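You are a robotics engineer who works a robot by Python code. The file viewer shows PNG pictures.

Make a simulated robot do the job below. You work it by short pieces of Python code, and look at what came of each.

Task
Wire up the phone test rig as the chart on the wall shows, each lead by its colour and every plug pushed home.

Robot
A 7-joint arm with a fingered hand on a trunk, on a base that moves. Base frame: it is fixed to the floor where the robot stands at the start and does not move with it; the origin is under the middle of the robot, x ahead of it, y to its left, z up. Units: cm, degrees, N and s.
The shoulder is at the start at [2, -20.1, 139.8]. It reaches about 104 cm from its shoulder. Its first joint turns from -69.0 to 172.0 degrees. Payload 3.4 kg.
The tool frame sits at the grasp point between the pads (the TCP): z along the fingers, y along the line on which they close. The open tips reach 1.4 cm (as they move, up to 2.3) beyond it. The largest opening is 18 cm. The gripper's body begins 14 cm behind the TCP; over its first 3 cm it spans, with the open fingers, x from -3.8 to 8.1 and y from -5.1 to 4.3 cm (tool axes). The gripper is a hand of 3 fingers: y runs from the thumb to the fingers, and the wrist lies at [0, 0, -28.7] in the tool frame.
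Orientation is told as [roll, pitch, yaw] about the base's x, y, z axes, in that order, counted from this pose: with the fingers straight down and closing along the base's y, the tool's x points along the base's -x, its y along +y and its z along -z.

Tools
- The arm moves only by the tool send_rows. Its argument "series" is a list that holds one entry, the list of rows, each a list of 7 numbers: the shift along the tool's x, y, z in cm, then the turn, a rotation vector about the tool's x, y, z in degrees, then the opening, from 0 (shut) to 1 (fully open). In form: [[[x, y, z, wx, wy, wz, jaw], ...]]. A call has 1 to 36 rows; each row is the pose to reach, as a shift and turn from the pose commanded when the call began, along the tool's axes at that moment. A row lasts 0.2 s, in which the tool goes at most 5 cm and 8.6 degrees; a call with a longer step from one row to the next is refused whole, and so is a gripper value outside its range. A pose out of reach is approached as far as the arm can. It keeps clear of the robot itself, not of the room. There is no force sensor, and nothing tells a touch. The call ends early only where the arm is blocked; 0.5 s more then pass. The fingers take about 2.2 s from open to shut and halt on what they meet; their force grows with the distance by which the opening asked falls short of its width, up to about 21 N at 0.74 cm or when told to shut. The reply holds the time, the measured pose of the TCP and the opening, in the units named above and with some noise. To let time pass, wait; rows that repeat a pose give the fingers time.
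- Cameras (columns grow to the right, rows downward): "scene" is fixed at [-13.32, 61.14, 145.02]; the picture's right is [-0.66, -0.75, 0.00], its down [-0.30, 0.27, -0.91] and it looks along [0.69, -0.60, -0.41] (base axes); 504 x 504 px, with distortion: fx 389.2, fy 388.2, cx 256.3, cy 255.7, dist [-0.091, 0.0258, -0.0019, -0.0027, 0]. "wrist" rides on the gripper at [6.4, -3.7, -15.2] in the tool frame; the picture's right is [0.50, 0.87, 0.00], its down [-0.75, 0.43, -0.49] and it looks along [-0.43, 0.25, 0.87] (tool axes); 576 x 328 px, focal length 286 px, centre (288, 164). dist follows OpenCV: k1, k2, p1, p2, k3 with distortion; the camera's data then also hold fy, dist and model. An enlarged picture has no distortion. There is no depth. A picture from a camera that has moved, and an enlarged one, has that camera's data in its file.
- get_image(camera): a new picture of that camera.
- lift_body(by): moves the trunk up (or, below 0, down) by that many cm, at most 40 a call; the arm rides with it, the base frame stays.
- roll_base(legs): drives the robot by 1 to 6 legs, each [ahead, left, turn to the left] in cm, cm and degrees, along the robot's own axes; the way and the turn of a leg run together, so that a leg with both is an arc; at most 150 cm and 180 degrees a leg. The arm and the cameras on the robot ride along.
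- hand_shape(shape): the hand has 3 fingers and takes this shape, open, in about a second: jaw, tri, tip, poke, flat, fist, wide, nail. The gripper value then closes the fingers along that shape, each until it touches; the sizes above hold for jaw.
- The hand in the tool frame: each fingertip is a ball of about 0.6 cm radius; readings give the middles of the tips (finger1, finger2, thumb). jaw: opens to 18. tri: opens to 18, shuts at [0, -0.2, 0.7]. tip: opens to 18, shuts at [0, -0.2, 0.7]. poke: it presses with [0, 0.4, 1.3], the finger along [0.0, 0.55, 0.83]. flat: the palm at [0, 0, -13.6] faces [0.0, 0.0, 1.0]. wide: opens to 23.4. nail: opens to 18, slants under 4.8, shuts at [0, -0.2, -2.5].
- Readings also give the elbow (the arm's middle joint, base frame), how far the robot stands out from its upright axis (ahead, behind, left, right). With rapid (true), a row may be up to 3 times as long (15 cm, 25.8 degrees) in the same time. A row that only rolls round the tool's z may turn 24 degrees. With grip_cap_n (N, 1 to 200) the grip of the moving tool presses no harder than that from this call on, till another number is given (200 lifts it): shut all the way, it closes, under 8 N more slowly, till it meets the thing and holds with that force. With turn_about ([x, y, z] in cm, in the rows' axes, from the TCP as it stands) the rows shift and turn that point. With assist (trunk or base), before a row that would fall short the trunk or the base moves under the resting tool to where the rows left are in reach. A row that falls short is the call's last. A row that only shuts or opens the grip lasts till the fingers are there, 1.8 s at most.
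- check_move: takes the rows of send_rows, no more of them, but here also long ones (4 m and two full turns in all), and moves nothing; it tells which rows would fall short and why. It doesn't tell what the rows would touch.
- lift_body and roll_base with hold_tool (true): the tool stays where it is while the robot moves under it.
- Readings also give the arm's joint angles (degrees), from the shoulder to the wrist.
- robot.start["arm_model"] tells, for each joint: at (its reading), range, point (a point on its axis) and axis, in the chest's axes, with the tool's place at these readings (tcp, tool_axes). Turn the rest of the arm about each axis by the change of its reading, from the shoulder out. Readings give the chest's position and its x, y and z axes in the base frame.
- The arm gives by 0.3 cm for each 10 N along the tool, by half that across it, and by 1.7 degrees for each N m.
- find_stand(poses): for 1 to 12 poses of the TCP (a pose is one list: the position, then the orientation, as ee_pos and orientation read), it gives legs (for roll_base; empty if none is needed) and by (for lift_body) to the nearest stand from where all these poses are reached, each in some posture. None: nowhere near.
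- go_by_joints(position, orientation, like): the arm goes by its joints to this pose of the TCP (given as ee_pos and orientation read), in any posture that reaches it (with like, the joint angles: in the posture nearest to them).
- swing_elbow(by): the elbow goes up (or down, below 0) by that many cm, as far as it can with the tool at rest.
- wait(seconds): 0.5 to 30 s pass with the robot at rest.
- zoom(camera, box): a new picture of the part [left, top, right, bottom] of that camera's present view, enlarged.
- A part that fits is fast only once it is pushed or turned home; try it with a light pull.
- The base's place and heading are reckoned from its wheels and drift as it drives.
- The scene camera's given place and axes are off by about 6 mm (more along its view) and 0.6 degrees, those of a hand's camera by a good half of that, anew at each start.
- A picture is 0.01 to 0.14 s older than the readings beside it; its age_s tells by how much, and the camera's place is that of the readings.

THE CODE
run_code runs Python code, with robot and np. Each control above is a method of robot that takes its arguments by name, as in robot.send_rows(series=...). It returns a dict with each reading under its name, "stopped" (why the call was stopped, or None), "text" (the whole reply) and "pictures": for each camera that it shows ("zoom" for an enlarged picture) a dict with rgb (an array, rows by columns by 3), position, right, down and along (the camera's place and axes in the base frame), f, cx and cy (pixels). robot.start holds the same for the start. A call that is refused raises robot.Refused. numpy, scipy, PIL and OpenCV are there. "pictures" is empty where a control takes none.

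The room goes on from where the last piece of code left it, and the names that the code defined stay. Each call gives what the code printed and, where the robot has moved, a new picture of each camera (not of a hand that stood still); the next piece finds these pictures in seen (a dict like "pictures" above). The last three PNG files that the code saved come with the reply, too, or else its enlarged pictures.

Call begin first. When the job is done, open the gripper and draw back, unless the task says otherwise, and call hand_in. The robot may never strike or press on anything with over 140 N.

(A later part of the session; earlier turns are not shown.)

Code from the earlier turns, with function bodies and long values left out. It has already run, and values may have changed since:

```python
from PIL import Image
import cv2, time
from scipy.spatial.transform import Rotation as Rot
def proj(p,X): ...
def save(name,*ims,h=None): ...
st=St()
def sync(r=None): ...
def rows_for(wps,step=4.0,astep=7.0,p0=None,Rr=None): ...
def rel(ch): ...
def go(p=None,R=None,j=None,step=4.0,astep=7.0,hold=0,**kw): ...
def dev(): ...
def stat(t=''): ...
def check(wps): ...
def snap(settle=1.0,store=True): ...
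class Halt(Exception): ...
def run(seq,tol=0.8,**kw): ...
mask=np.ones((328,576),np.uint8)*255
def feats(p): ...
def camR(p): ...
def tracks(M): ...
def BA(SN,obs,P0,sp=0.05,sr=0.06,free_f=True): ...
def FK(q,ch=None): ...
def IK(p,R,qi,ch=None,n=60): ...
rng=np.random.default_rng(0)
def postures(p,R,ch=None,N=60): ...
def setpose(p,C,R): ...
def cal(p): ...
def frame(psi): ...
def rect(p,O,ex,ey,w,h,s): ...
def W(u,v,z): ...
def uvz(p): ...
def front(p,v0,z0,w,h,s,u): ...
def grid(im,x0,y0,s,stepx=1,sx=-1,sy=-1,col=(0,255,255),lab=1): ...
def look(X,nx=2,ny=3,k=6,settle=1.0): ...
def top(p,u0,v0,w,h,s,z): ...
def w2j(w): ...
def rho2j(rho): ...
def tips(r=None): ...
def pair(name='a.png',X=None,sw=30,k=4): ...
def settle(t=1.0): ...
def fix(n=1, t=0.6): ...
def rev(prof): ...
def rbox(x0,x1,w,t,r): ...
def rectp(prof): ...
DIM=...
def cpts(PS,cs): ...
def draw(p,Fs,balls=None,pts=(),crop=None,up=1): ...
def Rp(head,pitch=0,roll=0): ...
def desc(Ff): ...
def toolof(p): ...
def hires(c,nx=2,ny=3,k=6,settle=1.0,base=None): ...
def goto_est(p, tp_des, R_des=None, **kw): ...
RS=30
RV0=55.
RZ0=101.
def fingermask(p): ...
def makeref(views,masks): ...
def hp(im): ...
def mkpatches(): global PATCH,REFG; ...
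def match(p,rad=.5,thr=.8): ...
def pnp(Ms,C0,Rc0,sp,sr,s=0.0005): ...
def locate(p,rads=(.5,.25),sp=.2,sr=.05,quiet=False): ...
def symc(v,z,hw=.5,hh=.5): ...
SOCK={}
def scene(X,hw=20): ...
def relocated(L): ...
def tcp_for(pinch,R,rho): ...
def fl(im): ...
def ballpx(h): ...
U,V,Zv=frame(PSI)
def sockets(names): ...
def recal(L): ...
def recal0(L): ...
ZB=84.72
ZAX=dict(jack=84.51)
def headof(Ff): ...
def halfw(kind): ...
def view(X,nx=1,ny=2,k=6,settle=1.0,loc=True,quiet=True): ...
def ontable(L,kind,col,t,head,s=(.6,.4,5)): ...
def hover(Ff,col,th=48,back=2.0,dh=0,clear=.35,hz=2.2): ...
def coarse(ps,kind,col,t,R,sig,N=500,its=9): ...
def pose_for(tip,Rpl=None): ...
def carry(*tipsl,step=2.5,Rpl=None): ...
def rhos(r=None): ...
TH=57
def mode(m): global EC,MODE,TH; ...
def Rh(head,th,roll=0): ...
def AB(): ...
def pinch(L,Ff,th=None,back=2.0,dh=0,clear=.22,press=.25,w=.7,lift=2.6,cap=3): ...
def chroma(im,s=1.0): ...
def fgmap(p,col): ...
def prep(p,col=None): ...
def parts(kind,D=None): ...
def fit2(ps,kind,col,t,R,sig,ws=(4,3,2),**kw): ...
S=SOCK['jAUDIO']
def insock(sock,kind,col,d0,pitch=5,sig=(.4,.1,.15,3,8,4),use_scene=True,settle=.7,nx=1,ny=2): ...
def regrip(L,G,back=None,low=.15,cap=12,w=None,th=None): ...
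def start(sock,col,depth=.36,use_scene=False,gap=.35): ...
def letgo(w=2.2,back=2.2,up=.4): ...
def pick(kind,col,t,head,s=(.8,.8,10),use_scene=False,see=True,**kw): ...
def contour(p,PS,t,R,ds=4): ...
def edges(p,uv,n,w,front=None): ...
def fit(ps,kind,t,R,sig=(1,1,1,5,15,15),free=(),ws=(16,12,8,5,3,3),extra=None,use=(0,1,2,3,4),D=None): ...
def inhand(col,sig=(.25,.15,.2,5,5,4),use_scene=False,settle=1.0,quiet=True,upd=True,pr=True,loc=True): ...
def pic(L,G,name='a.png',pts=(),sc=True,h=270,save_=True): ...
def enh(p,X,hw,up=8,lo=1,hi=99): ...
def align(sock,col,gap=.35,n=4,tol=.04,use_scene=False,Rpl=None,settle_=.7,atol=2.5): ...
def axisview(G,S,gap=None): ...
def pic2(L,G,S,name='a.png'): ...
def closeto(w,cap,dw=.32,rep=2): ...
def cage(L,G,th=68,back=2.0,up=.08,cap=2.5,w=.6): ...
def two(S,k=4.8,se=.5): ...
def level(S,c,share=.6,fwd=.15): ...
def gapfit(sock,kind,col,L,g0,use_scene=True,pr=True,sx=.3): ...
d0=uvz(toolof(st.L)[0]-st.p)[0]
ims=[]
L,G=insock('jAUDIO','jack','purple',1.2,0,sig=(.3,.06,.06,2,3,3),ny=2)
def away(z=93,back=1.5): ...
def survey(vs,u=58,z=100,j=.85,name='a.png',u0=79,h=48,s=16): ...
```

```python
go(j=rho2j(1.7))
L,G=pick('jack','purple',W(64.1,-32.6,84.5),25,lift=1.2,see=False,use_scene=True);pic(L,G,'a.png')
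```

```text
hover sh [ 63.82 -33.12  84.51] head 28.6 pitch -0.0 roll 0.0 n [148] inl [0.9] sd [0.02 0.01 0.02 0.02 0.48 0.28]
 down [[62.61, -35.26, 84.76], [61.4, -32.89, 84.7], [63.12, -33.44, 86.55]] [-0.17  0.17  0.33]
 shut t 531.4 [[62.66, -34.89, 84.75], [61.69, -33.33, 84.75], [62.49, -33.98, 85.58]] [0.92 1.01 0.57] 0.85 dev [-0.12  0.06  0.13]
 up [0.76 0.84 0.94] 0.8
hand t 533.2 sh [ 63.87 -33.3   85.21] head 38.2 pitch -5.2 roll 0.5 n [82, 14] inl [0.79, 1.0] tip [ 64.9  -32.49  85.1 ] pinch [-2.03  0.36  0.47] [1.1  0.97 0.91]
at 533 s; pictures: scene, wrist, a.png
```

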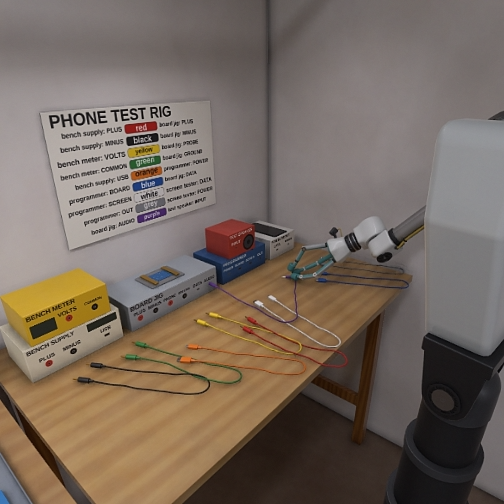

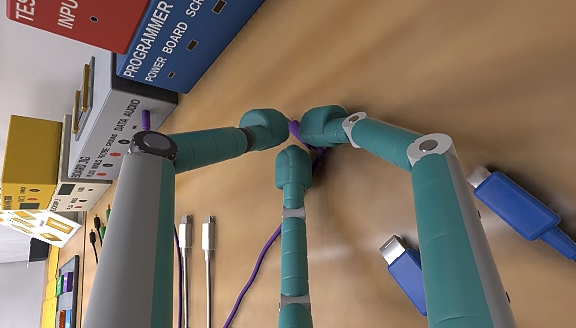

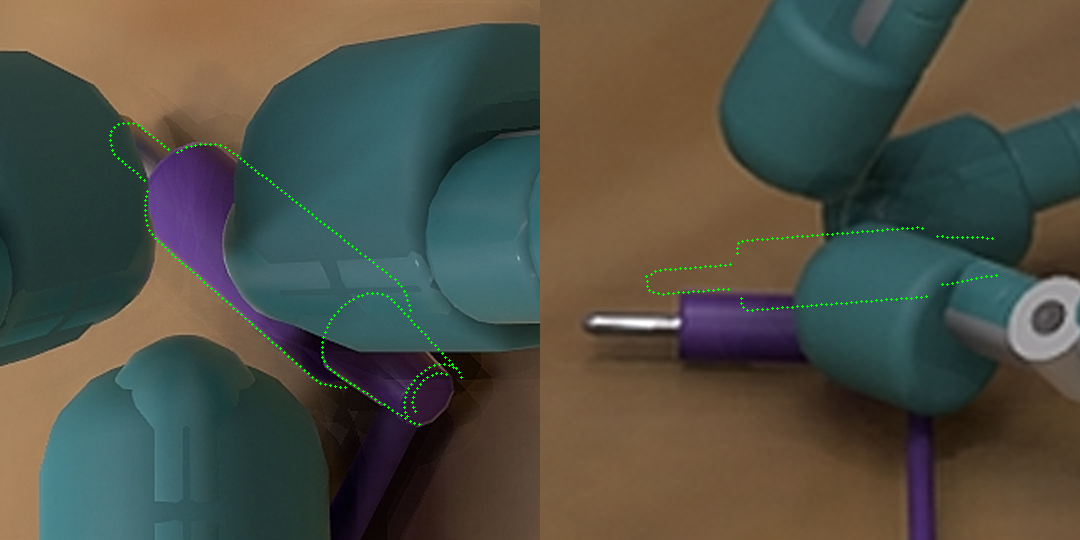

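```python
def pinch(L,Ff,th=None,back=1.6,dh=0,clear=.22,press=.1,w=.8,lift=1.0,cap=3,pr=True):
    th=th or TH;kind=Ff['kind'];rc=(halfw(kind)+.6)/.866;rho=rc+clear/.866;R=Rh(headof(Ff)+dh,th);rf=rc-.15
    pin=Ff['t']-back*Ff['R'][:,0];pin[2]=ZB
    goto_est(L,tcp_for(pin,R,rho)+[0,0,1.0],R,step=1,j=rho2j(rho));go(st.p-[0,0,1.0],step=.4,hold=1)
    p0=st.p.copy();p1=p0+tcp_for(pin,R,rf)-tcp_for(pin,R,rho)-[0,0,press]
    w0=2*rho-1.2;n=max(1,int((w0-w)/.32));seq=[]
    for i in range(1,n+1): seq+=[(p0+(p1-p0)*min(1,i/max(1,n-.9)),st.R,w2j(w0+(w-w0)*i/n))]*2
    run(seq+[seq[-1]]*2,grip_cap_n=cap)
    if pr: print(' shut t',st.r['clock'],'z',tips()[:,2],rhos(),st.r['gripper_width'],'dev',dev()[0])
    if lift: go(st.p+[0,0,lift+press],step=max(.4,lift/4))
    st.g=dict(kind=kind,t=R.T@(Ff['t']-tcp_for(pin,R,rf)-[0,0,.05]),R=R.T@Ff['R'])
def held(col,**kw):
    g=st.g;L,G=inhand(col,sig=(.2,.15,.3,4,6,4),**kw);return L,G,(G['pin'][2]<.6 and abs(G['pin'][1])<.2 and G['inl'][0]>.6)
def find(kind,col,t,head,s=(.6,.6,8)):
    L=view(np.array(t)-1.3*U,1,2,5,settle=.7);t=np.array(t,float);t[2]=ZAX[kind];Zs=scene(t);Zs['inner']=False
    G=fit2([L,Zs],kind,col,t,Rp(head),sig=(s[0],s[1],.02,.01 if 'R' in DIM[kind] else 1,.5,s[2]));print('find',desc(G).split(' sd')[0]);return L,G
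go(j=rho2j(1.6),hold=1);go(st.p+[0,0,1],step=1)
L,G=find('jack','purple',W(64.5,-32.7,84.5),32);ims=[]
for kw in (dict(press=.08,w=.9,cap=3),dict(press=.08,w=.65,cap=2),dict(press=.0,w=.75,cap=4,th=60)):
    print('TRIAL',kw)
    L,G=hover(G,'purple',th=kw.get('th',TH),back=1.6);G0=G;pinch(L,G,**kw)
    L,G,ok=held('purple',use_scene=True,settle=.5)
    if ok:
        L,G,ok=held('purple',use_scene=True,settle=4)
        go(st.p+W(-2,0,0),Rh(headof(G0)-8,kw.get('th',TH)),step=.7);L,G,ok=held('purple',use_scene=True,settle=2)
    ims.append(np.vstack([cv2.resize(i,(380,380)) for i in pic(L,G,save_=False)]))
    go(st.p-[0,0,.9],step=.4);go(j=rho2j(1.6),hold=1);go(st.p+[0,0,2],step=1)
    L,G=find('jack','purple',G['t'],headof(G))
save('a.png',*ims)
```

```text
find sh [ 64.42 -32.59  84.51] head 35.9 pitch -0.1 roll 0.0 n [140, 60] inl [0.89, 0.98]
TRIAL {'press': 0.08, 'w': 0.9, 'cap': 3}
hover sh [ 64.41 -32.6   84.51] head 36.0 pitch -0.1 roll 0.0 n [167] inl [0.81] sd [0.02 0.01 0.02 0.01 0.45 0.27]
 shut t 541.9 z [84.87 84.79 85.98] [1.01 1.01 0.92] 1.09 dev [-0.27  0.06  0.12]
hand t 544.0 sh [ 64.31 -32.78  84.5 ] head 37.4 pitch -0.1 roll -0.4 n [149, 27] inl [0.96, 0.93] tip [ 65.35 -31.98  84.5 ] pinch [-1.5   0.08  1.25] [1.11 1.16 1.1 ]
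find sh [ 64.15 -32.59  84.51] head 35.4 pitch -0.1 roll -0.0 n [167, 43] inl [0.88, 0.95]
TRIAL {'press': 0.08, 'w': 0.65, 'cap': 2}
hover sh [ 64.18 -32.59  84.51] head 35.4 pitch -0.0 roll -0.0 n [164] inl [0.83] sd [0.02 0.01 0.02 0.01 0.46 0.27]
 shut t 553.4 z [84.74 84.61 85.76] [1.03 1.17 0.8 ] 0.96 dev [-0.22  0.06  0.1 ]
hand t 555.0 sh [ 64.06 -32.52  85.5 ] head 41.4 pitch -1.6 roll -0.1 n [101, 27] inl [0.93, 0.96] tip [ 65.04 -31.66  85.47] pinch [-1.55  0.06  0.2 ] [1.07 1.17 0.8 ]
hand t 559.0 sh [ 64.06 -32.52  85.5 ] head 41.4 pitch -1.5 roll -0.1 n [103, 27] inl [0.92, 1.0] tip [ 65.04 -31.65  85.46] pinch [-1.56  0.06  0.2 ] [1.07 1.17 0.8 ]
hand t 562.4 sh [ 62.23 -32.73  85.61] head 33.2 pitch -1.2 roll 0.2 n [102, 26] inl [0.89, 0.96] tip [ 63.33 -32.01  85.58] pinch [-1.59  0.05  0.23] [1.07 1.17 0.8 ]
find sh [ 62.08 -32.55  84.51] head 30.6 pitch -0.1 roll -0.0 n [175, 36] inl [0.97, 0.92]
TRIAL {'press': 0.0, 'w': 0.75, 'cap': 4, 'th': 60}
hover sh [ 62.04 -32.57  84.51] head 30.6 pitch 0.0 roll 0.0 n [166] inl [0.94] sd [0.02 0.01 0.02 0.01 0.43 0.28]
 shut t 573.9 z [84.79 84.65 86.05] [0.99 1.14 1.02] 0.83 dev [-0.01  0.06  0.17]
hand t 575.8 sh [ 61.97 -32.55  84.5 ] head 37.4 pitch 0.1 roll -0.3 n [149, 22] inl [0.89, 0.95] tip [ 63.01 -31.75  84.5 ] pinch [-1.49  0.07  1.21] [0.89 1.03 1.02]
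find sh [ 61.68 -32.38  84.51] head 33.5 pitch -0.0 roll -0.0 n [183, 41] inl [0.87, 0.9]
at 580 s; pictures: scene, wrist, a.png
```

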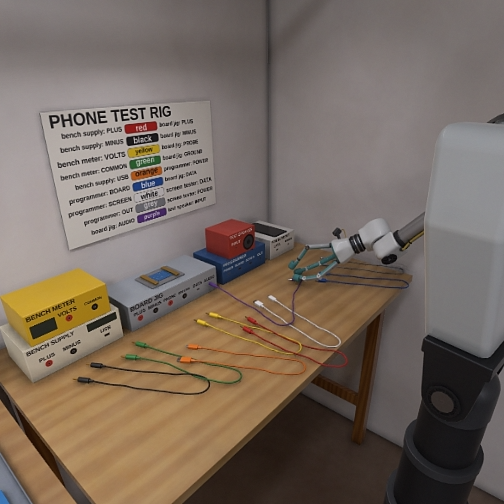

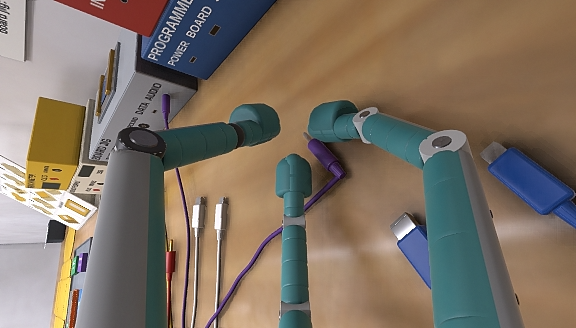

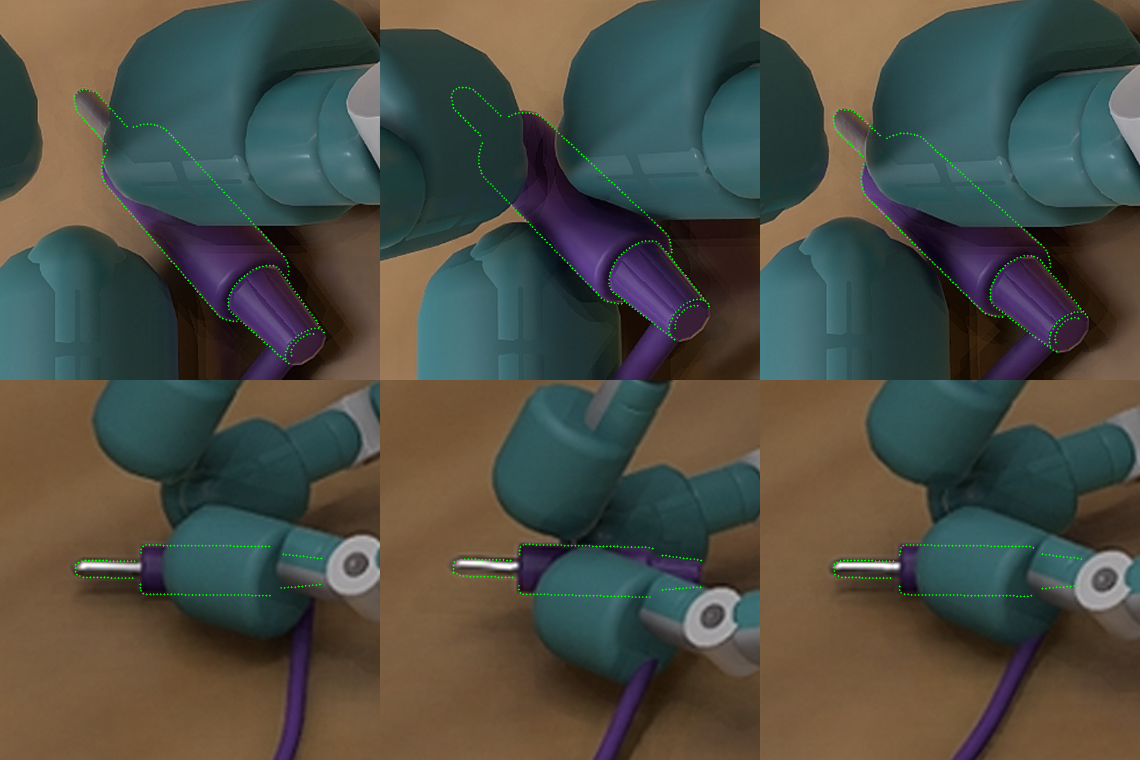

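```python
def pick(kind,col,G,w=.6,cap=2,back=1.6,th=None,lift=1.0,press=.08,use_scene=True,tries=3,dh=0,clear=.22):
    th=th or TH
    for k in range(tries):
        L,G=hover(G,col,th=th,back=back,dh=dh);st.last=(L,G)
        if G['n'][0]<80 or G['inl'][0]<.55: print('poor fit');pic(L,G);raise Halt()
        pinch(L,G,th=th,back=back,press=press,w=w,cap=cap,lift=lift,dh=dh,clear=clear)
        L,G2,ok=held(col,use_scene=use_scene,settle=.5)
        if ok: return L,G2
        print('missed');pic(L,G2,'miss.png')
        go(j=rho2j((halfw(kind)+.95)/.866),hold=1);go(st.p+[0,0,1],step=1);L,G=find(kind,col,G['t'],headof(G))
    raise Halt()
def lay(sh,head,step=1.5,via=()):
    kind=st.g['kind'];R=Rp(head);l=DIM[kind]['l'];sh=np.array(sh,float);sh[2]=ZAX[kind]
    carry(*via,sh+R[:,0]*l+[0,0,1.2],step=step,Rpl=R);carry(sh+R[:,0]*l+[0,0,.08],step=.4,Rpl=R)
    go(j=rho2j((halfw(kind)+.95)/.866),hold=1);go(st.p+[0,0,2.5],step=1)
L,G=pick('jack','purple',G)
tp,tR=pose_for(W(44,-27,85.7));check([(tp,tR)])
lay(W(43,-27,0),0,via=[W(58,-32,86)]);stat()
L,Gp=find('jack','purple',W(43,-27,84.5),0);pic(L,Gp)
```

```text
hover sh [ 61.64 -32.38  84.51] head 33.4 pitch -0.1 roll -0.0 n [165] inl [0.82] sd [0.02 0.01 0.02 0.01 0.45 0.28]
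 shut t 590.9 z [84.82 84.83 85.99] [0.95 1.05 1.03] 1.17 dev [-0.07  0.08  0.09]
hand t 592.5 sh [ 61.56 -32.19  85.47] head 40.0 pitch -1.0 roll 0.0 n [109, 27] inl [0.91, 0.93] tip [ 62.56 -31.35  85.45] pinch [-1.57  0.02  0.34] [0.95 1.14 1.03]
every row is in reach
fingertips at the last pose, as now bent (base frame): [[44.5, -21.6, 86.1], [44.5, -19.7, 86.1], [45.2, -20.7, 87.4]]
 t 601.2 pos [44.41, -20.73, 88.22] dev [-0.17  0.01  0.11] [-0.26  0.2   0.13] w 2.29 elb [-14.91, -29.14, 106.54] q [-33.7, 31.9, -8.0, 124.1, -14.1, -32.7, -137.9]
find sh [ 42.88 -28.92  84.51] head 12.6 pitch -0.0 roll 0.0 n [2, 20] inl [0.5, 0.9]
at 608 s; pictures: scene, wrist, a.png
```

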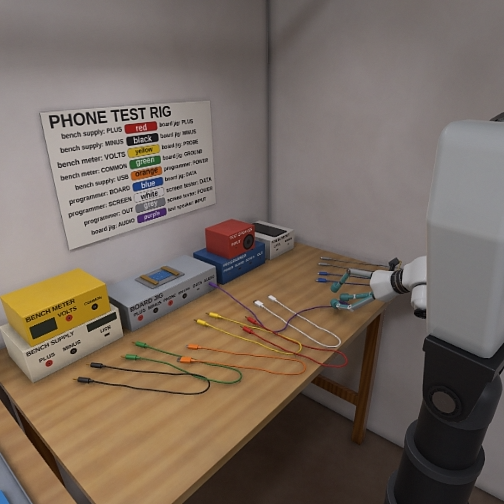

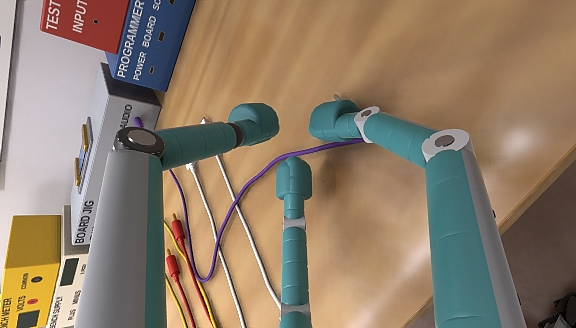

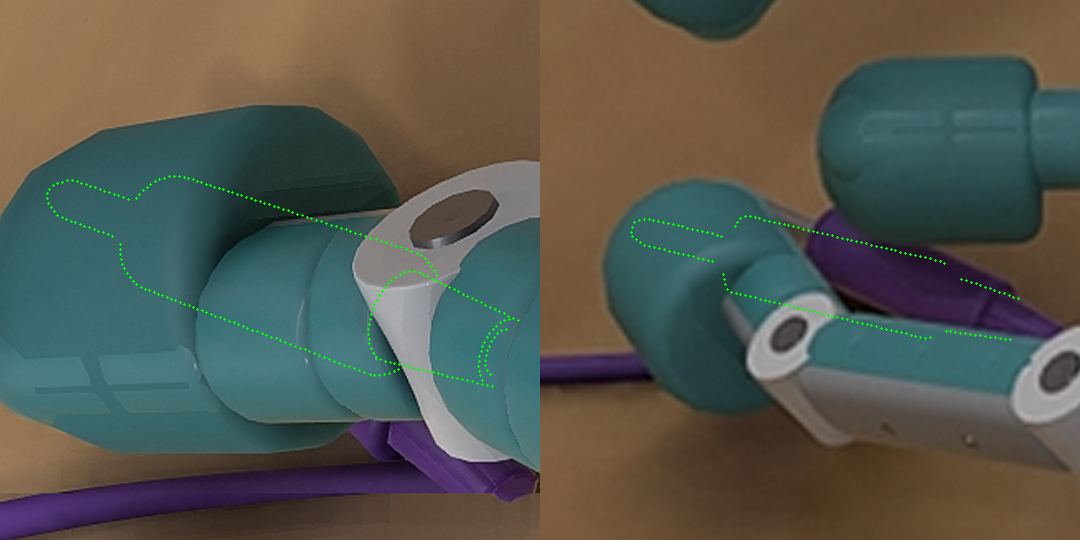

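```python
go(st.p+[0,0,3],step=1.5);go(W(58,-19,91),Rh(-11,TH),j=rho2j(1.85),step=3);stat()
L,G=hover(dict(kind='C',t=W(60.36,-18.91,84.4),R=Rp(-11.3)),'white',th=TH,back=1.6);pic(L,G,'b.png')
pinch(L,G,back=1.6,press=.1,w=.9,cap=4,lift=1.0)
L,G,ok=held('white',use_scene=True,settle=.5);print(ok)
L,G,ok=held('white',use_scene=True,settle=3);pic(L,G)
G1=fit2([L],'C','white',G['t'],G['R'],sig=(.15,.1,.15,4,4,4));print('wrist only',desc(G1),uvz(G1['t']+.666*G1['R'][:,0]))
```

```text
t 612.0 pos [60.18, -10.23, 91.06] dev [0.03 0.09 0.06] [-0.  -0.1  0.3] w 2.64 elb [2.86, -21.28, 98.86] q [-1.2, 19.9, -25.1, 111.8, -16.7, -54.1, -139.1]
hover sh [ 60.35 -18.92  84.41] head -11.8 pitch 0.0 roll -0.0 n [160] inl [0.89] sd [0.02 0.01 0.02 0.92 0.33 0.22]
 shut t 623.2 z [84.97 84.84 86.09] [1.14 1.27 0.99] 1.51 dev [-0.16  0.01  0.13]
hand t 625.7 sh [ 60.24 -18.94  85.64] head -12.6 pitch 2.5 roll -0.3 n [98, 27] inl [0.9, 1.0] tip [ 60.89 -19.08  85.67] pinch [-1.65 -0.03  0.4 ] [1.14 1.27 0.99]
True
hand t 633.0 sh [ 60.24 -18.94  85.64] head -12.7 pitch 2.6 roll -0.6 n [102, 26] inl [0.85, 1.0] tip [ 60.89 -19.08  85.67] pinch [-1.65 -0.03  0.4 ] [1.14 1.27 0.99]
wrist only sh [ 60.22 -18.95  85.66] head -12.5 pitch 2.2 roll -0.2 n [98] inl [0.92] sd [0.07 0.04 0.07 2.55 1.06 0.48] [ 60.87 -19.09  85.69]
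at 636 s; pictures: scene, wrist, b.png, a.png
```

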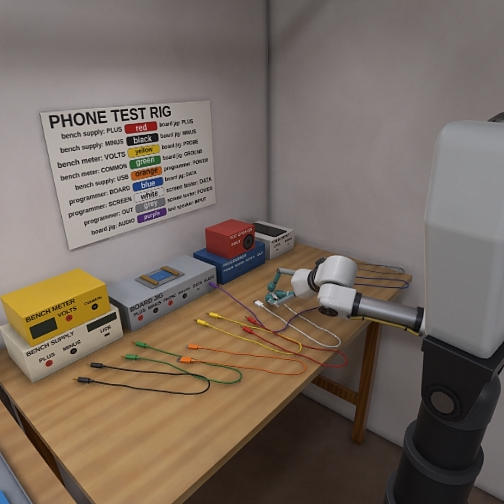

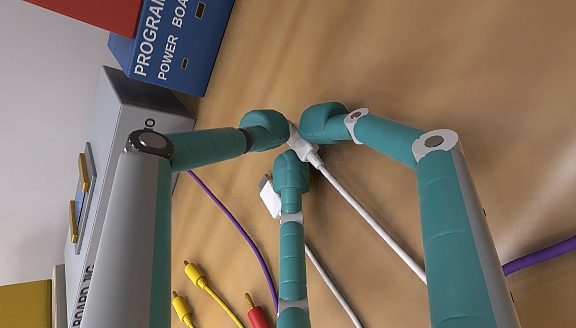

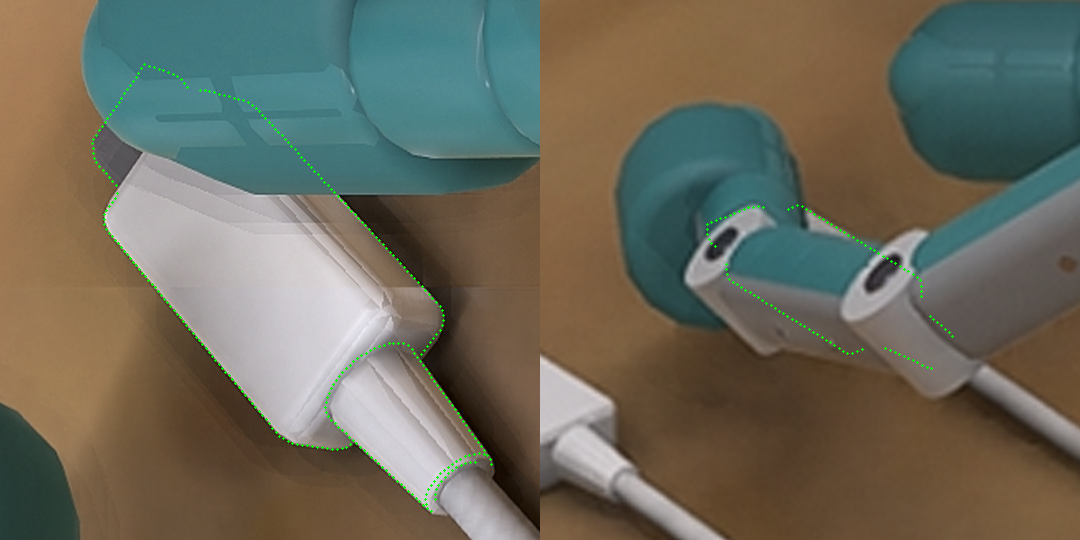

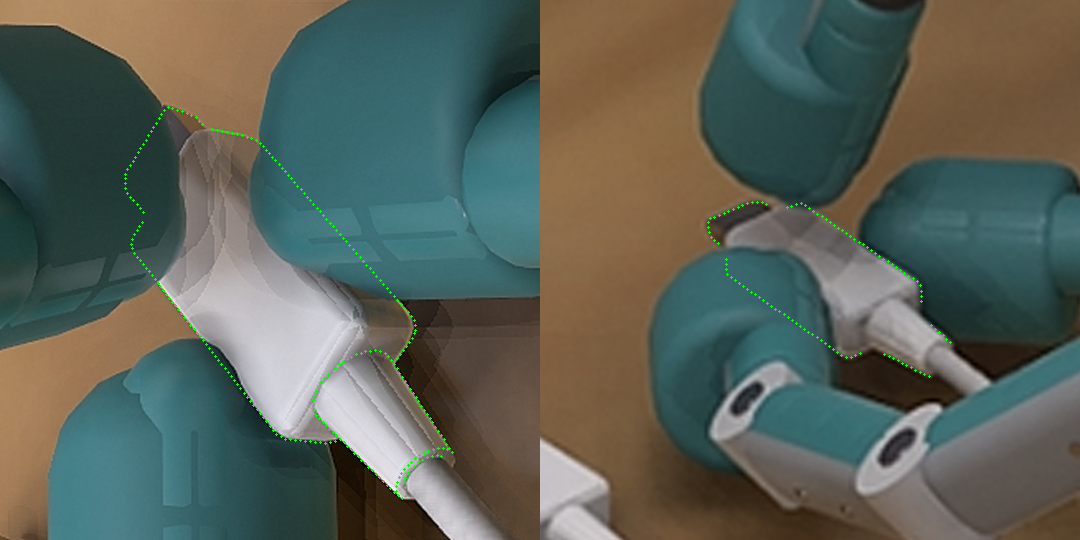

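```python
S=SOCK['sDATA']
check([pose_for(W(68,-30,87)),pose_for(S-3*U),pose_for(S+1.5*U)])
carry(W(66,-24,87),W(71,-38,87.2),S-3*U,step=1.5);stat()
L,G,ok=held('white',use_scene=True,settle=.7)
if ok:
    carry(S-.8*U,step=1);L,G=align('sDATA','white',use_scene=True,atol=1.8)
pic2(L,G,S)
```

```text
every row is in reach
fingertips at the last pose, as now bent (base frame): [[82.2, -34.0, 87.8], [81.8, -31.7, 87.7], [82.8, -32.8, 88.9]]
 t 643.9 pos [77.33, -33.48, 88.46] dev [-0.15  0.24  0.17] [-0.02 -0.26  0.05] w 1.51 elb [19.45, -37.63, 118.16] q [43.6, 52.1, -66.4, 69.9, 45.7, -13.8, -153.3]
hand t 645.0 sh [ 73.47 -44.46  87.51] head -0.7 pitch 0.8 roll -0.8 n [98, 16] inl [0.89, 1.0] tip [ 74.14 -44.46  87.52] pinch [-1.62  0.    0.29] [1.13 1.27 0.99]
hand t 651.2 sh [ 75.7  -44.49  87.41] head -0.6 pitch 0.8 roll -1.0 n [93, 14] inl [0.89, 1.0] tip [ 76.37 -44.49  87.42] pinch [-1.61 -0.    0.29] [1.13 1.27 0.99]
hand t 657.6 sh [ 76.29 -44.62  87.18] head -1.1 pitch 2.1 roll -1.4 n [100, 15] inl [0.94, 0.93] tip [ 76.96 -44.63  87.21] pinch [-1.6  -0.01  0.29] [1.13 1.27 0.99]
hand t 664.0 sh [ 76.29 -44.74  87.17] head 0.0 pitch 0.5 roll 0.3 n [106, 13] inl [0.92, 0.92] tip [ 76.95 -44.74  87.17] pinch [-1.54 -0.03  0.26] [1.13 1.24 0.99]
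hand t 669.9 sh [ 76.28 -44.66  87.26] head -1.4 pitch 3.5 roll 1.0 n [88, 19] inl [0.9, 0.68] tip [ 76.95 -44.67  87.3 ] pinch [-1.55 -0.02  0.25] [1.13 1.24 0.99]
not within tol
err [ 0.04 -0.08  0.11] 3.9
at 673 s; pictures: scene, wrist, a.png
```

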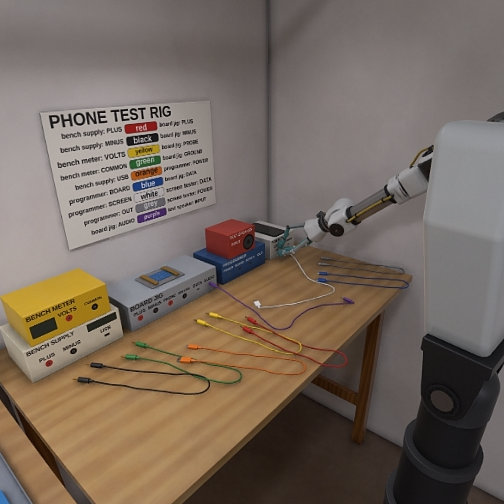

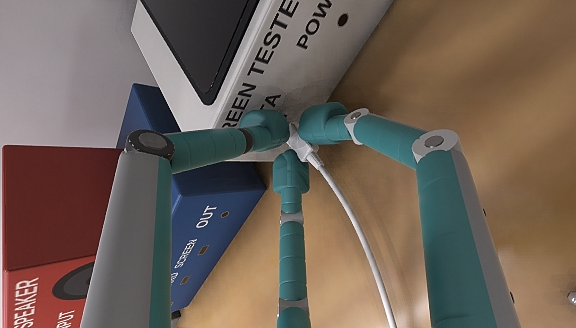

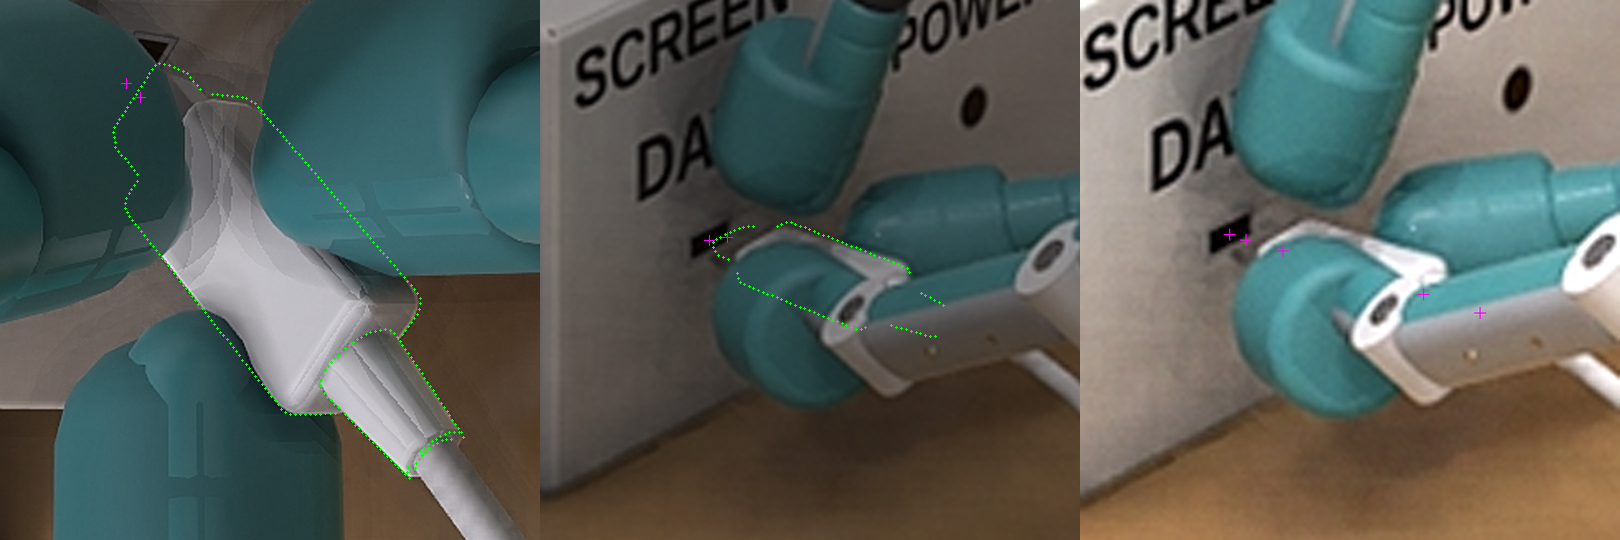

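```python
def coarse(ps,kind,col,t,R,sig,N=500,its=9,piv=np.zeros(3)):
    sig=np.array(sig,float);mu=np.zeros(6);C=np.diag(sig**2);PS=parts(kind);t0=np.array(t,float)+R@piv
    for p in ps:
        prep(p);m=fgmap(p,col)*2-1;p['fg']=cv2.GaussianBlur(np.where((p['occ']<1)&(m<0),0,m).astype(np.float32),(0,0),1)
    for it in range(its):
        X=rng.multivariate_normal(mu,C,N);X[0]=mu;RR=R@Rot.from_rotvec(X[:,3:],degrees=True).as_matrix();T_=t0+X[:,:3]@R.T-RR@piv;sc=-.003*((X/sig)**2).sum(1)
        for p in ps:
            cs=contour(p,PS,T_[0],RR[0],p.get('ds',4)*1.5);P3=cpts(PS,cs);uv=proj(p,np.einsum('nij,kj->nki',RR,P3)+T_[:,None])-.5;n=cs[:,4:6];body=cs[:,0]!=1;outer=cs[:,6]==0
            sx=p['f']/((T_[0]-p['position'])@p['along'])/100
            def smp(im,d): 
                q=(uv+n*d).astype(np.float32);return cv2.remap(im,q[...,0],q[...,1],cv2.INTER_LINEAR)
            s=0
            for d in ((3,8,18) if it<its-3 else (2,5,10)):
                d=max(1,d*sx);fi=smp(p['fg'],-d);fo=smp(p['fg'],d);s=s+(np.where(body,fi,0)-np.maximum(fo,0)*2)[:,outer].mean(1)/3*p.get('rw',1)
            d=max(1,2.5*sx);vis=(smp(p['occ'],-d)>0)
            s=s+.6*(np.minimum(np.linalg.norm(smp(p['lab'],d)-smp(p['lab'],-d),axis=2)/12,1)*vis).mean(1)
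            sc=sc+s
        E=X[np.argsort(-sc)[:N//12]];mu=E.mean(0);C=.75*np.cov(E.T)*1.3+.25*C+np.diag((sig*.01)**2)
    R1=R@Rot.from_rotvec(mu[3:],degrees=True).as_matrix()
    return t0+R@mu[:3]-R1@piv,R1
def fit2(ps,kind,col,t,R,sig,ws=(4,3,2),piv=np.zeros(3),sigc=None,**kw):
    st.col=col;t1,R1=coarse(ps,kind,col,t,R,sig if sigc is None else sigc,piv=piv);t0=np.array(t,float)+R@piv;sig=np.array(sig,float)
    pri=lambda a,B:np.r_[R.T@(a+B@piv-t0),Rot.from_matrix(R.T@B).as_rotvec(degrees=True)]/sig
    return fit(ps,kind,t1,R1,sig=(9,9,9,90,90,90),ws=ws,extra=pri,**kw)
def inhand(col,sig=(.15,.05,.15,1.5,6,4),use_scene=False,settle=1.0,quiet=True,upd=True,pr=True,loc=True,ref=None,L=None):
    g=ref or st.g;kind=g['kind']
    if L is None: L=view(st.p+st.R@g['t']-1.3*st.R@g['R'][:,0],1,1,6 if MODE=='rear' else 4.6,settle=settle,quiet=quiet,loc=loc)
    tp,tR=toolof(L);sig=list(sig)
    if 'R' in DIM[kind]: sig[3]=.01
    ps=[L]+([scene(tp)] if use_scene else [])
    if use_scene: ps[1]['inner']=False;ps[1]['wt']=1.6
    mid=np.array(st.r['fingertips'])[AB()].mean(0);piv=g['R'].T@(mid-g['t'])
    G=fit2(ps,kind,col,tp+tR@g['t'],tR@g['R'],sig=sig,piv=piv);gn=dict(kind=kind,t=tR.T@(G['t']-tp),R=tR.T@G['R'])
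    l=DIM[kind]['l'];G['dtip']=g['R'].T@(gn['t']+gn['R'][:,0]*l-g['t']-g['R'][:,0]*l);G['drot']=Rot.from_matrix(g['R'].T@gn['R']).as_rotvec(degrees=True)
    if upd: st.g=gn
    G['g']=gn;G['tip']=G['t']+G['R'][:,0]*l;G['ps']=ps;G['pin']=gn['R'].T@(mid-gn['t'])
    if pr: print('hand',desc(G).split(' sd')[0],'tip',uvz(G['tip']),'pinch',G['pin'],'dtip',G['dtip'],'drot',G['drot'].round(1))
    return L,G
def held(col,anchor=True,**kw):
    L,G=inhand(col,sig=(.2,.1,.3,1.5,6,4),**kw);ok=G['pin'][2]<.6 and abs(G['pin'][1])<.2 and G['inl'][0]>.6
    if anchor: st.ref=dict(G['g'])
    return L,G,ok
def track(col,**kw): return inhand(col,sig=(.02,.02,.03,.7,3,1.5),ref=st.ref,**kw)
def align(sock,col,gap=.35,n=4,tol=.04,use_scene=False,Rpl=None,settle_=.7,atol=2.5):
    S=SOCK[sock];RT=Rp(0) if Rpl is None else Rpl
    for i in range(n):
        L,G=track(col,use_scene=use_scene,settle=settle_);e=uvz(G['tip']-(S-gap*U))
        if G['n'][0]<30 or G['inl'][0]<.55: print('PLUG NOT SEEN');pic(L,G);raise Halt()
        ea=np.degrees(np.linalg.norm(Rot.from_matrix(G['R']@RT.T).as_rotvec()))
        if max(abs(e[1]),abs(e[2]))<tol and abs(e[0])<.25 and ea<atol: break
        if i==n-1: print('not within tol');break
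        if ea>atol: tp,tR=pose_for(S-gap*U,Rpl);goto_est(L,tp,tR,step=1,hold=1)
        else: go(st.p-W(*e),step=1,hold=1)
    print('err',e,round(ea,1));return L,G
go(st.p+W(-6,0,-1),Rot.from_rotvec([0,0,-12],degrees=True).as_matrix()@st.R,step=1.5)
L,G,ok=held('white',use_scene=True,settle=1);L,G,ok=held('white',use_scene=True,settle=0);pic(L,G,'b.png')
L,G=track('white',settle=0)
carry(S-.7*U,step=1);L,G=align('sDATA','white');pic2(L,G,S)
```

```text
hand sh [ 70.14 -44.8   86.21] head -12.1 pitch 1.4 roll 1.2 n [99, 15] inl [0.96, 0.8] tip [ 70.8  -44.94  86.22] pinch [-1.61 -0.03  0.31] dtip [-0.02  0.08 -0.12] drot [-0.2  2.3  1.6]
hand sh [ 70.14 -44.8   86.2 ] head -11.6 pitch 0.4 roll 1.1 n [98, 14] inl [0.87, 0.93] tip [ 70.79 -44.93  86.21] pinch [-1.61 -0.01  0.29] dtip [-0.01  0.01 -0.02] drot [-0.1  1.   0.5]
hand sh [ 70.14 -44.8   86.2 ] head -11.7 pitch 0.7 roll 1.1 n [99] inl [0.92] tip [ 70.79 -44.94  86.21] pinch [-1.6  -0.02  0.29] dtip [-0.   -0.    0.01] drot [ 0.  -0.3 -0.1]
hand sh [ 75.9  -44.7   87.31] head 0.4 pitch 0.3 roll -0.3 n [92] inl [0.87] tip [ 76.57 -44.7   87.32] pinch [-1.62 -0.01  0.3 ] dtip [ 0.   -0.    0.02] drot [-0.  -0.6  0. ]
hand sh [ 76.08 -44.4   87.18] head 0.4 pitch 0.4 roll -0.4 n [90] inl [0.9] tip [ 76.75 -44.39  87.19] pinch [-1.61 -0.01  0.3 ] dtip [-0.   -0.    0.02] drot [-0.  -0.8  0.1]
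hand sh [ 76.24 -44.59  87.24] head 0.3 pitch 0.3 roll -0.3 n [91] inl [0.91] tip [ 76.91 -44.59  87.24] pinch [-1.61 -0.01  0.3 ] dtip [-0.   -0.01  0.01] drot [-0.  -0.6 -0. ]
hand sh [ 76.19 -44.57  87.12] head 0.4 pitch 0.2 roll -0.4 n [88] inl [0.93] tip [ 76.86 -44.56  87.12] pinch [-1.61 -0.01  0.3 ] dtip [-0.   -0.    0.01] drot [-0.  -0.6  0.1]
not within tol
err [-0.04  0.03 -0.07] 0.6
at 714 s; pictures: scene, wrist, b.png, a.png
```

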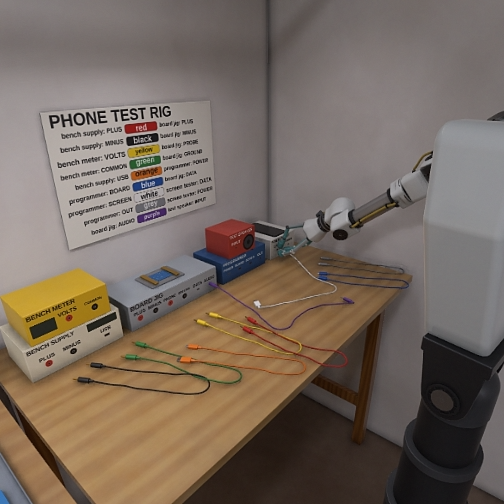

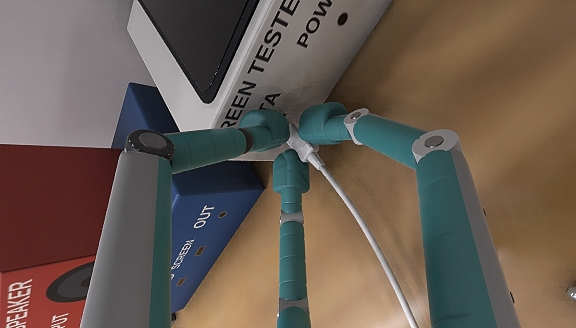

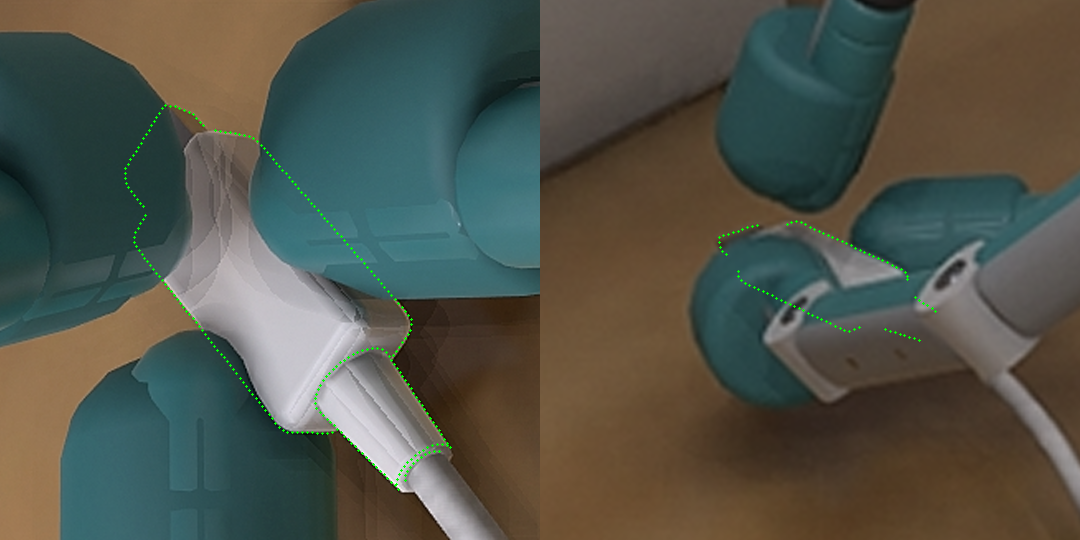

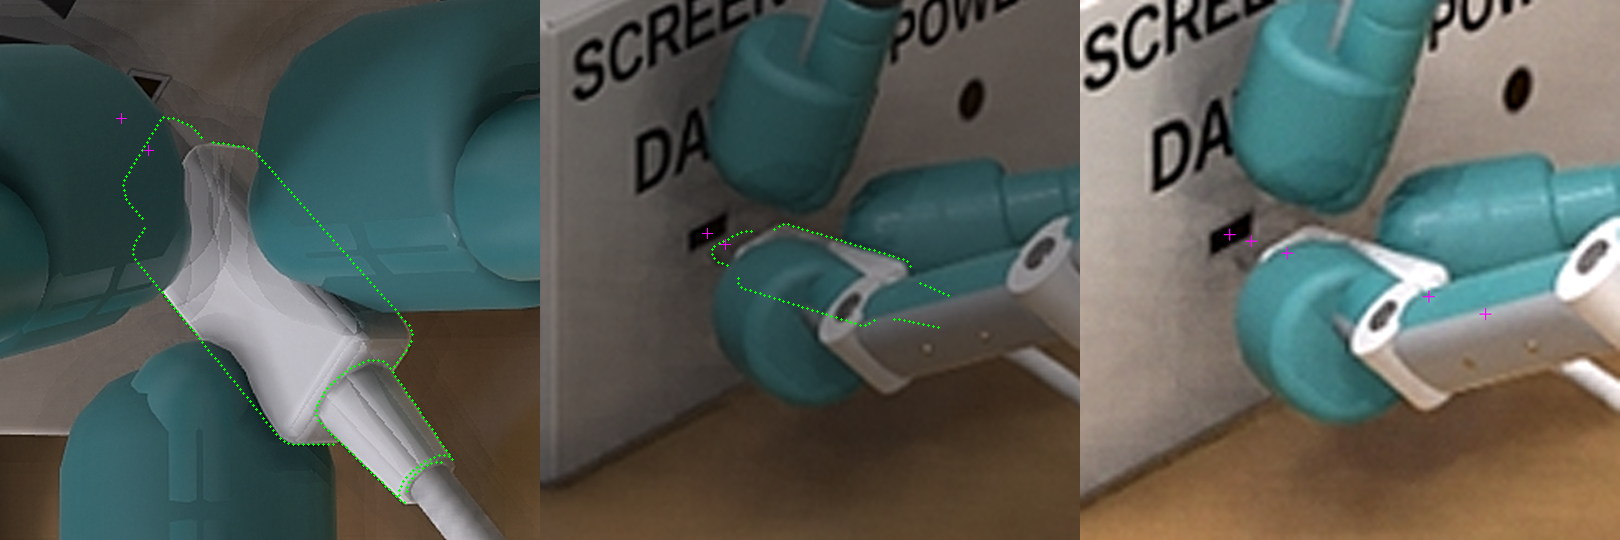

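```python
for k in range(7):
    if k in(2,3,4,5,6): go(st.p+[W(0,0,.05),W(0,0,.05),W(0,0,-.05),W(0,.05,0),W(0,-.05,0)][k-2],hold=1)
    b=snap(.8,False);q=locate(cal(b),sr=.04);tp,tR=toolof(q);print('   tool-cmd',uvz(tp-st.p),'read',uvz(dev()[0]),'pic',uvz(toolof(cal(b))[0]-st.p),st.r['chest position'])
```

```text
loc n 99 inl 76 med px 0.09 shift [-0.02 -0.    0.06] rot [ 0.02 -0.01  0.06]
   tool-cmd [-0.18  0.13  0.11] read [-0.18  0.19  0.01] pic [-0.17  0.14  0.05] [-0.8, 10.23, 135.89]
loc n 99 inl 75 med px 0.09 shift [-0.02 -0.    0.05] rot [ 0.02 -0.01  0.06]
   tool-cmd [-0.18  0.13  0.11] read [-0.18  0.19  0.01] pic [-0.17  0.14  0.05] [-0.8, 10.23, 135.89]
loc n 98 inl 76 med px 0.12 shift [ 0.01  0.03 -0.1 ] rot [ 0.02 -0.02  0.08]
   tool-cmd [-0.08  0.15  0.13] read [-0.1   0.09  0.22] pic [-0.09  0.13  0.22] [-0.8, 10.24, 135.89]
loc n 99 inl 77 med px 0.12 shift [ 0.01  0.03 -0.1 ] rot [ 0.02 -0.02  0.08]
   tool-cmd [-0.08  0.15  0.08] read [-0.1   0.09  0.17] pic [-0.1   0.12  0.17] [-0.8, 10.24, 135.89]
loc n 97 inl 77 med px 0.12 shift [ 0.01  0.03 -0.1 ] rot [ 0.02 -0.02  0.08]
   tool-cmd [-0.08  0.15  0.13] read [-0.1   0.09  0.22] pic [-0.1   0.12  0.22] [-0.8, 10.24, 135.89]
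loc n 99 inl 76 med px 0.12 shift [ 0.01  0.03 -0.1 ] rot [ 0.02 -0.02  0.08]
   tool-cmd [-0.08  0.1   0.13] read [-0.1   0.04  0.22] pic [-0.1   0.07  0.23] [-0.8, 10.24, 135.89]
loc n 98 inl 79 med px 0.12 shift [ 0.01  0.03 -0.1 ] rot [ 0.02 -0.01  0.08]
   tool-cmd [-0.08  0.15  0.13] read [-0.1   0.09  0.22] pic [-0.1   0.12  0.23] [-0.8, 10.24, 135.89]
at 738 s; pictures: scene, wrist
```

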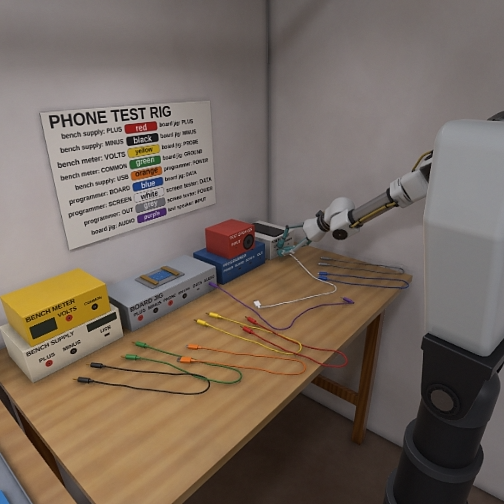

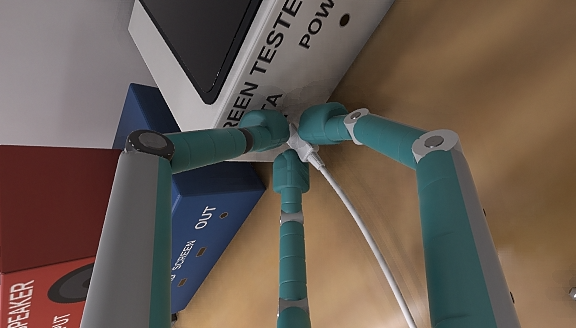

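```python
def approach(sock,col,gaps=(.7,.45,.2),use_scene=False,atol=2.0,Rpl=None):
    S=SOCK[sock];RT=Rp(0) if Rpl is None else Rpl;offs=[]
    for k in range(2):
        L,G=track(col,use_scene=use_scene,settle=.8,pr=False)
        if G['n'][0]<30 or G['inl'][0]<.55: print('PLUG NOT SEEN',desc(G));pic(L,G);raise Halt()
        if np.degrees(np.linalg.norm(Rot.from_matrix(G['R']@RT.T).as_rotvec()))<atol: break
        tp,tR=pose_for(S-1.0*U,Rpl);goto_est(L,tp,tR,step=1,hold=1)
    else: L,G=track(col,use_scene=use_scene,settle=.8,pr=False)
    off=G['tip']-st.p
    for g in gaps:
        go(S-g*U-off,step=.3,hold=1);L,G=track(col,use_scene=use_scene,settle=.6,pr=False);offs.append(G['tip']-st.p);off=np.mean(offs,0)
        print(' appr',uvz(G['tip']-S),'dtip',G['dtip'],'drot',G['drot'].round(1),G['n'],G['inl'])
        if G['n'][0]<30 or G['inl'][0]<.55: print('PLUG NOT SEEN');pic(L,G);raise Halt()
    st.off=off;st.al=(L,G);return L,G
def feed(sock,col,depth,use_scene=False):
    S=SOCK[sock];go(S+depth*U-st.off,step=.12,hold=1)
    L,G=inhand(col,sig=(.15,.05,.08,1,4,3),ref=st.ref,use_scene=use_scene,settle=.5,upd=False,pr=False)
    print(' feed',depth,'tip',uvz(G['tip']-S),'dtip',G['dtip'],'drot',G['drot'].round(1),G['n'],G['inl'],'hand',uvz(toolof(L)[0]-st.p),rhos());return L,G
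L,G=approach('sDATA','white')
L,G=feed('sDATA','white',.3);pic2(L,G,S,'a.png')
if abs(G['dtip'][0])<.12: L,G=feed('sDATA','white',.55);pic2(L,G,S,'b.png')
```

```text
appr [-0.75 -0.03  0.02] dtip [-0.   -0.01  0.02] drot [-0.  -0.8 -0.1] [88] [0.91]
 appr [-0.42  0.02  0.04] dtip [ 0.   -0.01  0.01] drot [-0.  -0.6 -0. ] [87] [0.95]
 appr [-0.17 -0.04  0.06] dtip [ 0.01 -0.    0.1 ] drot [-0.  -2.6  0.1] [90] [0.9]
 feed 0.3 tip [ 0.02 -0.04  0.06] dtip [-0.17 -0.    0.01] drot [ 0.  -1.  -0.1] [98] [0.87] hand [-0.22  0.08  0.25] [1.13 1.27 0.99]
at 765 s; pictures: scene, wrist, a.png
```

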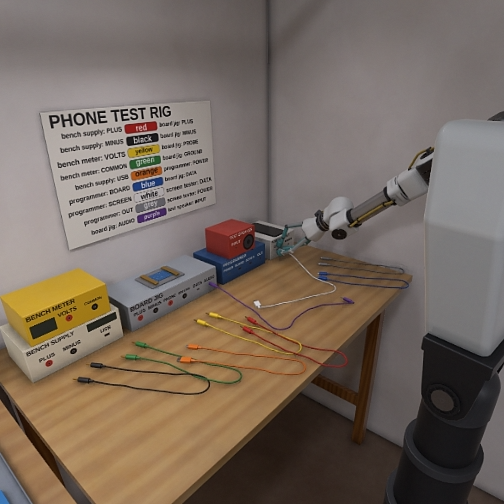

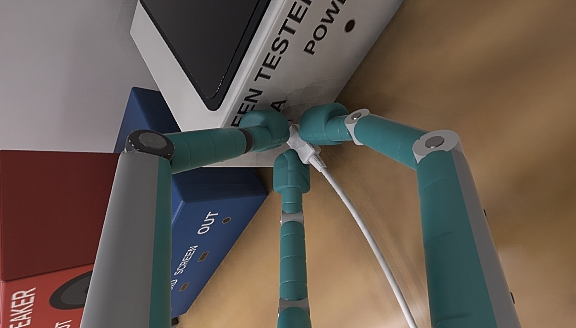

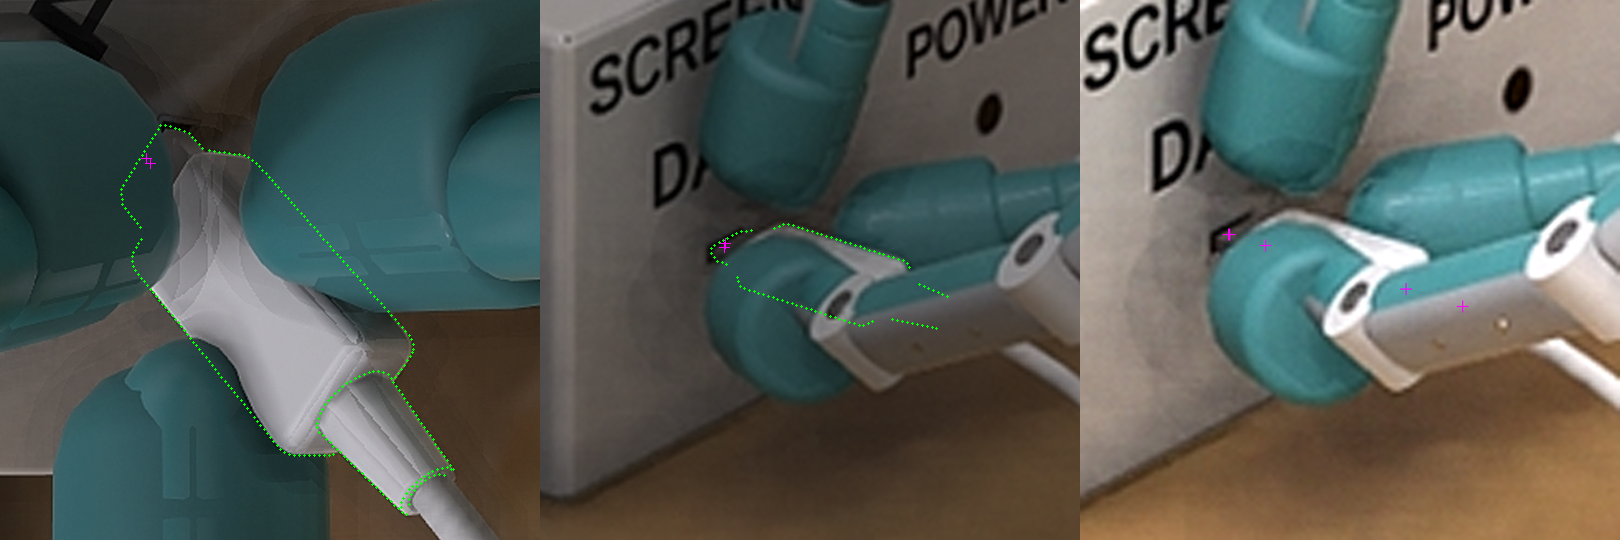

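```python
def sockrect(S,w,h): return [S+a*w/2*V+b*h/2*Zv for a,b in((1,1),(1,-1),(-1,-1),(-1,1))]
Lz=view(S,1,1,6,settle=0);E=enh(Lz,S-.35*V-.2*U,60,5,1,99);E2=enh(scene(S),S,20,15)
Gs=dict(G);print(desc(G))
x0=int((RV0-uvz(S)[1])*RS);y0=int((RZ0-uvz(S)[2])*RS)
save('a.png',E['rgb'],draw(E,G,pts=sockrect(S,.95,.37)),draw(E2,[],pts=sockrect(S,.95,.37)))
```

```text
sh [ 76.61 -44.64  87.25] head 0.3 pitch 0.7 roll -0.3 n [98] inl [0.87] sd [0.04 0.03 0.05 0.97 0.97 0.46]
at 769 s; pictures: a.png
```

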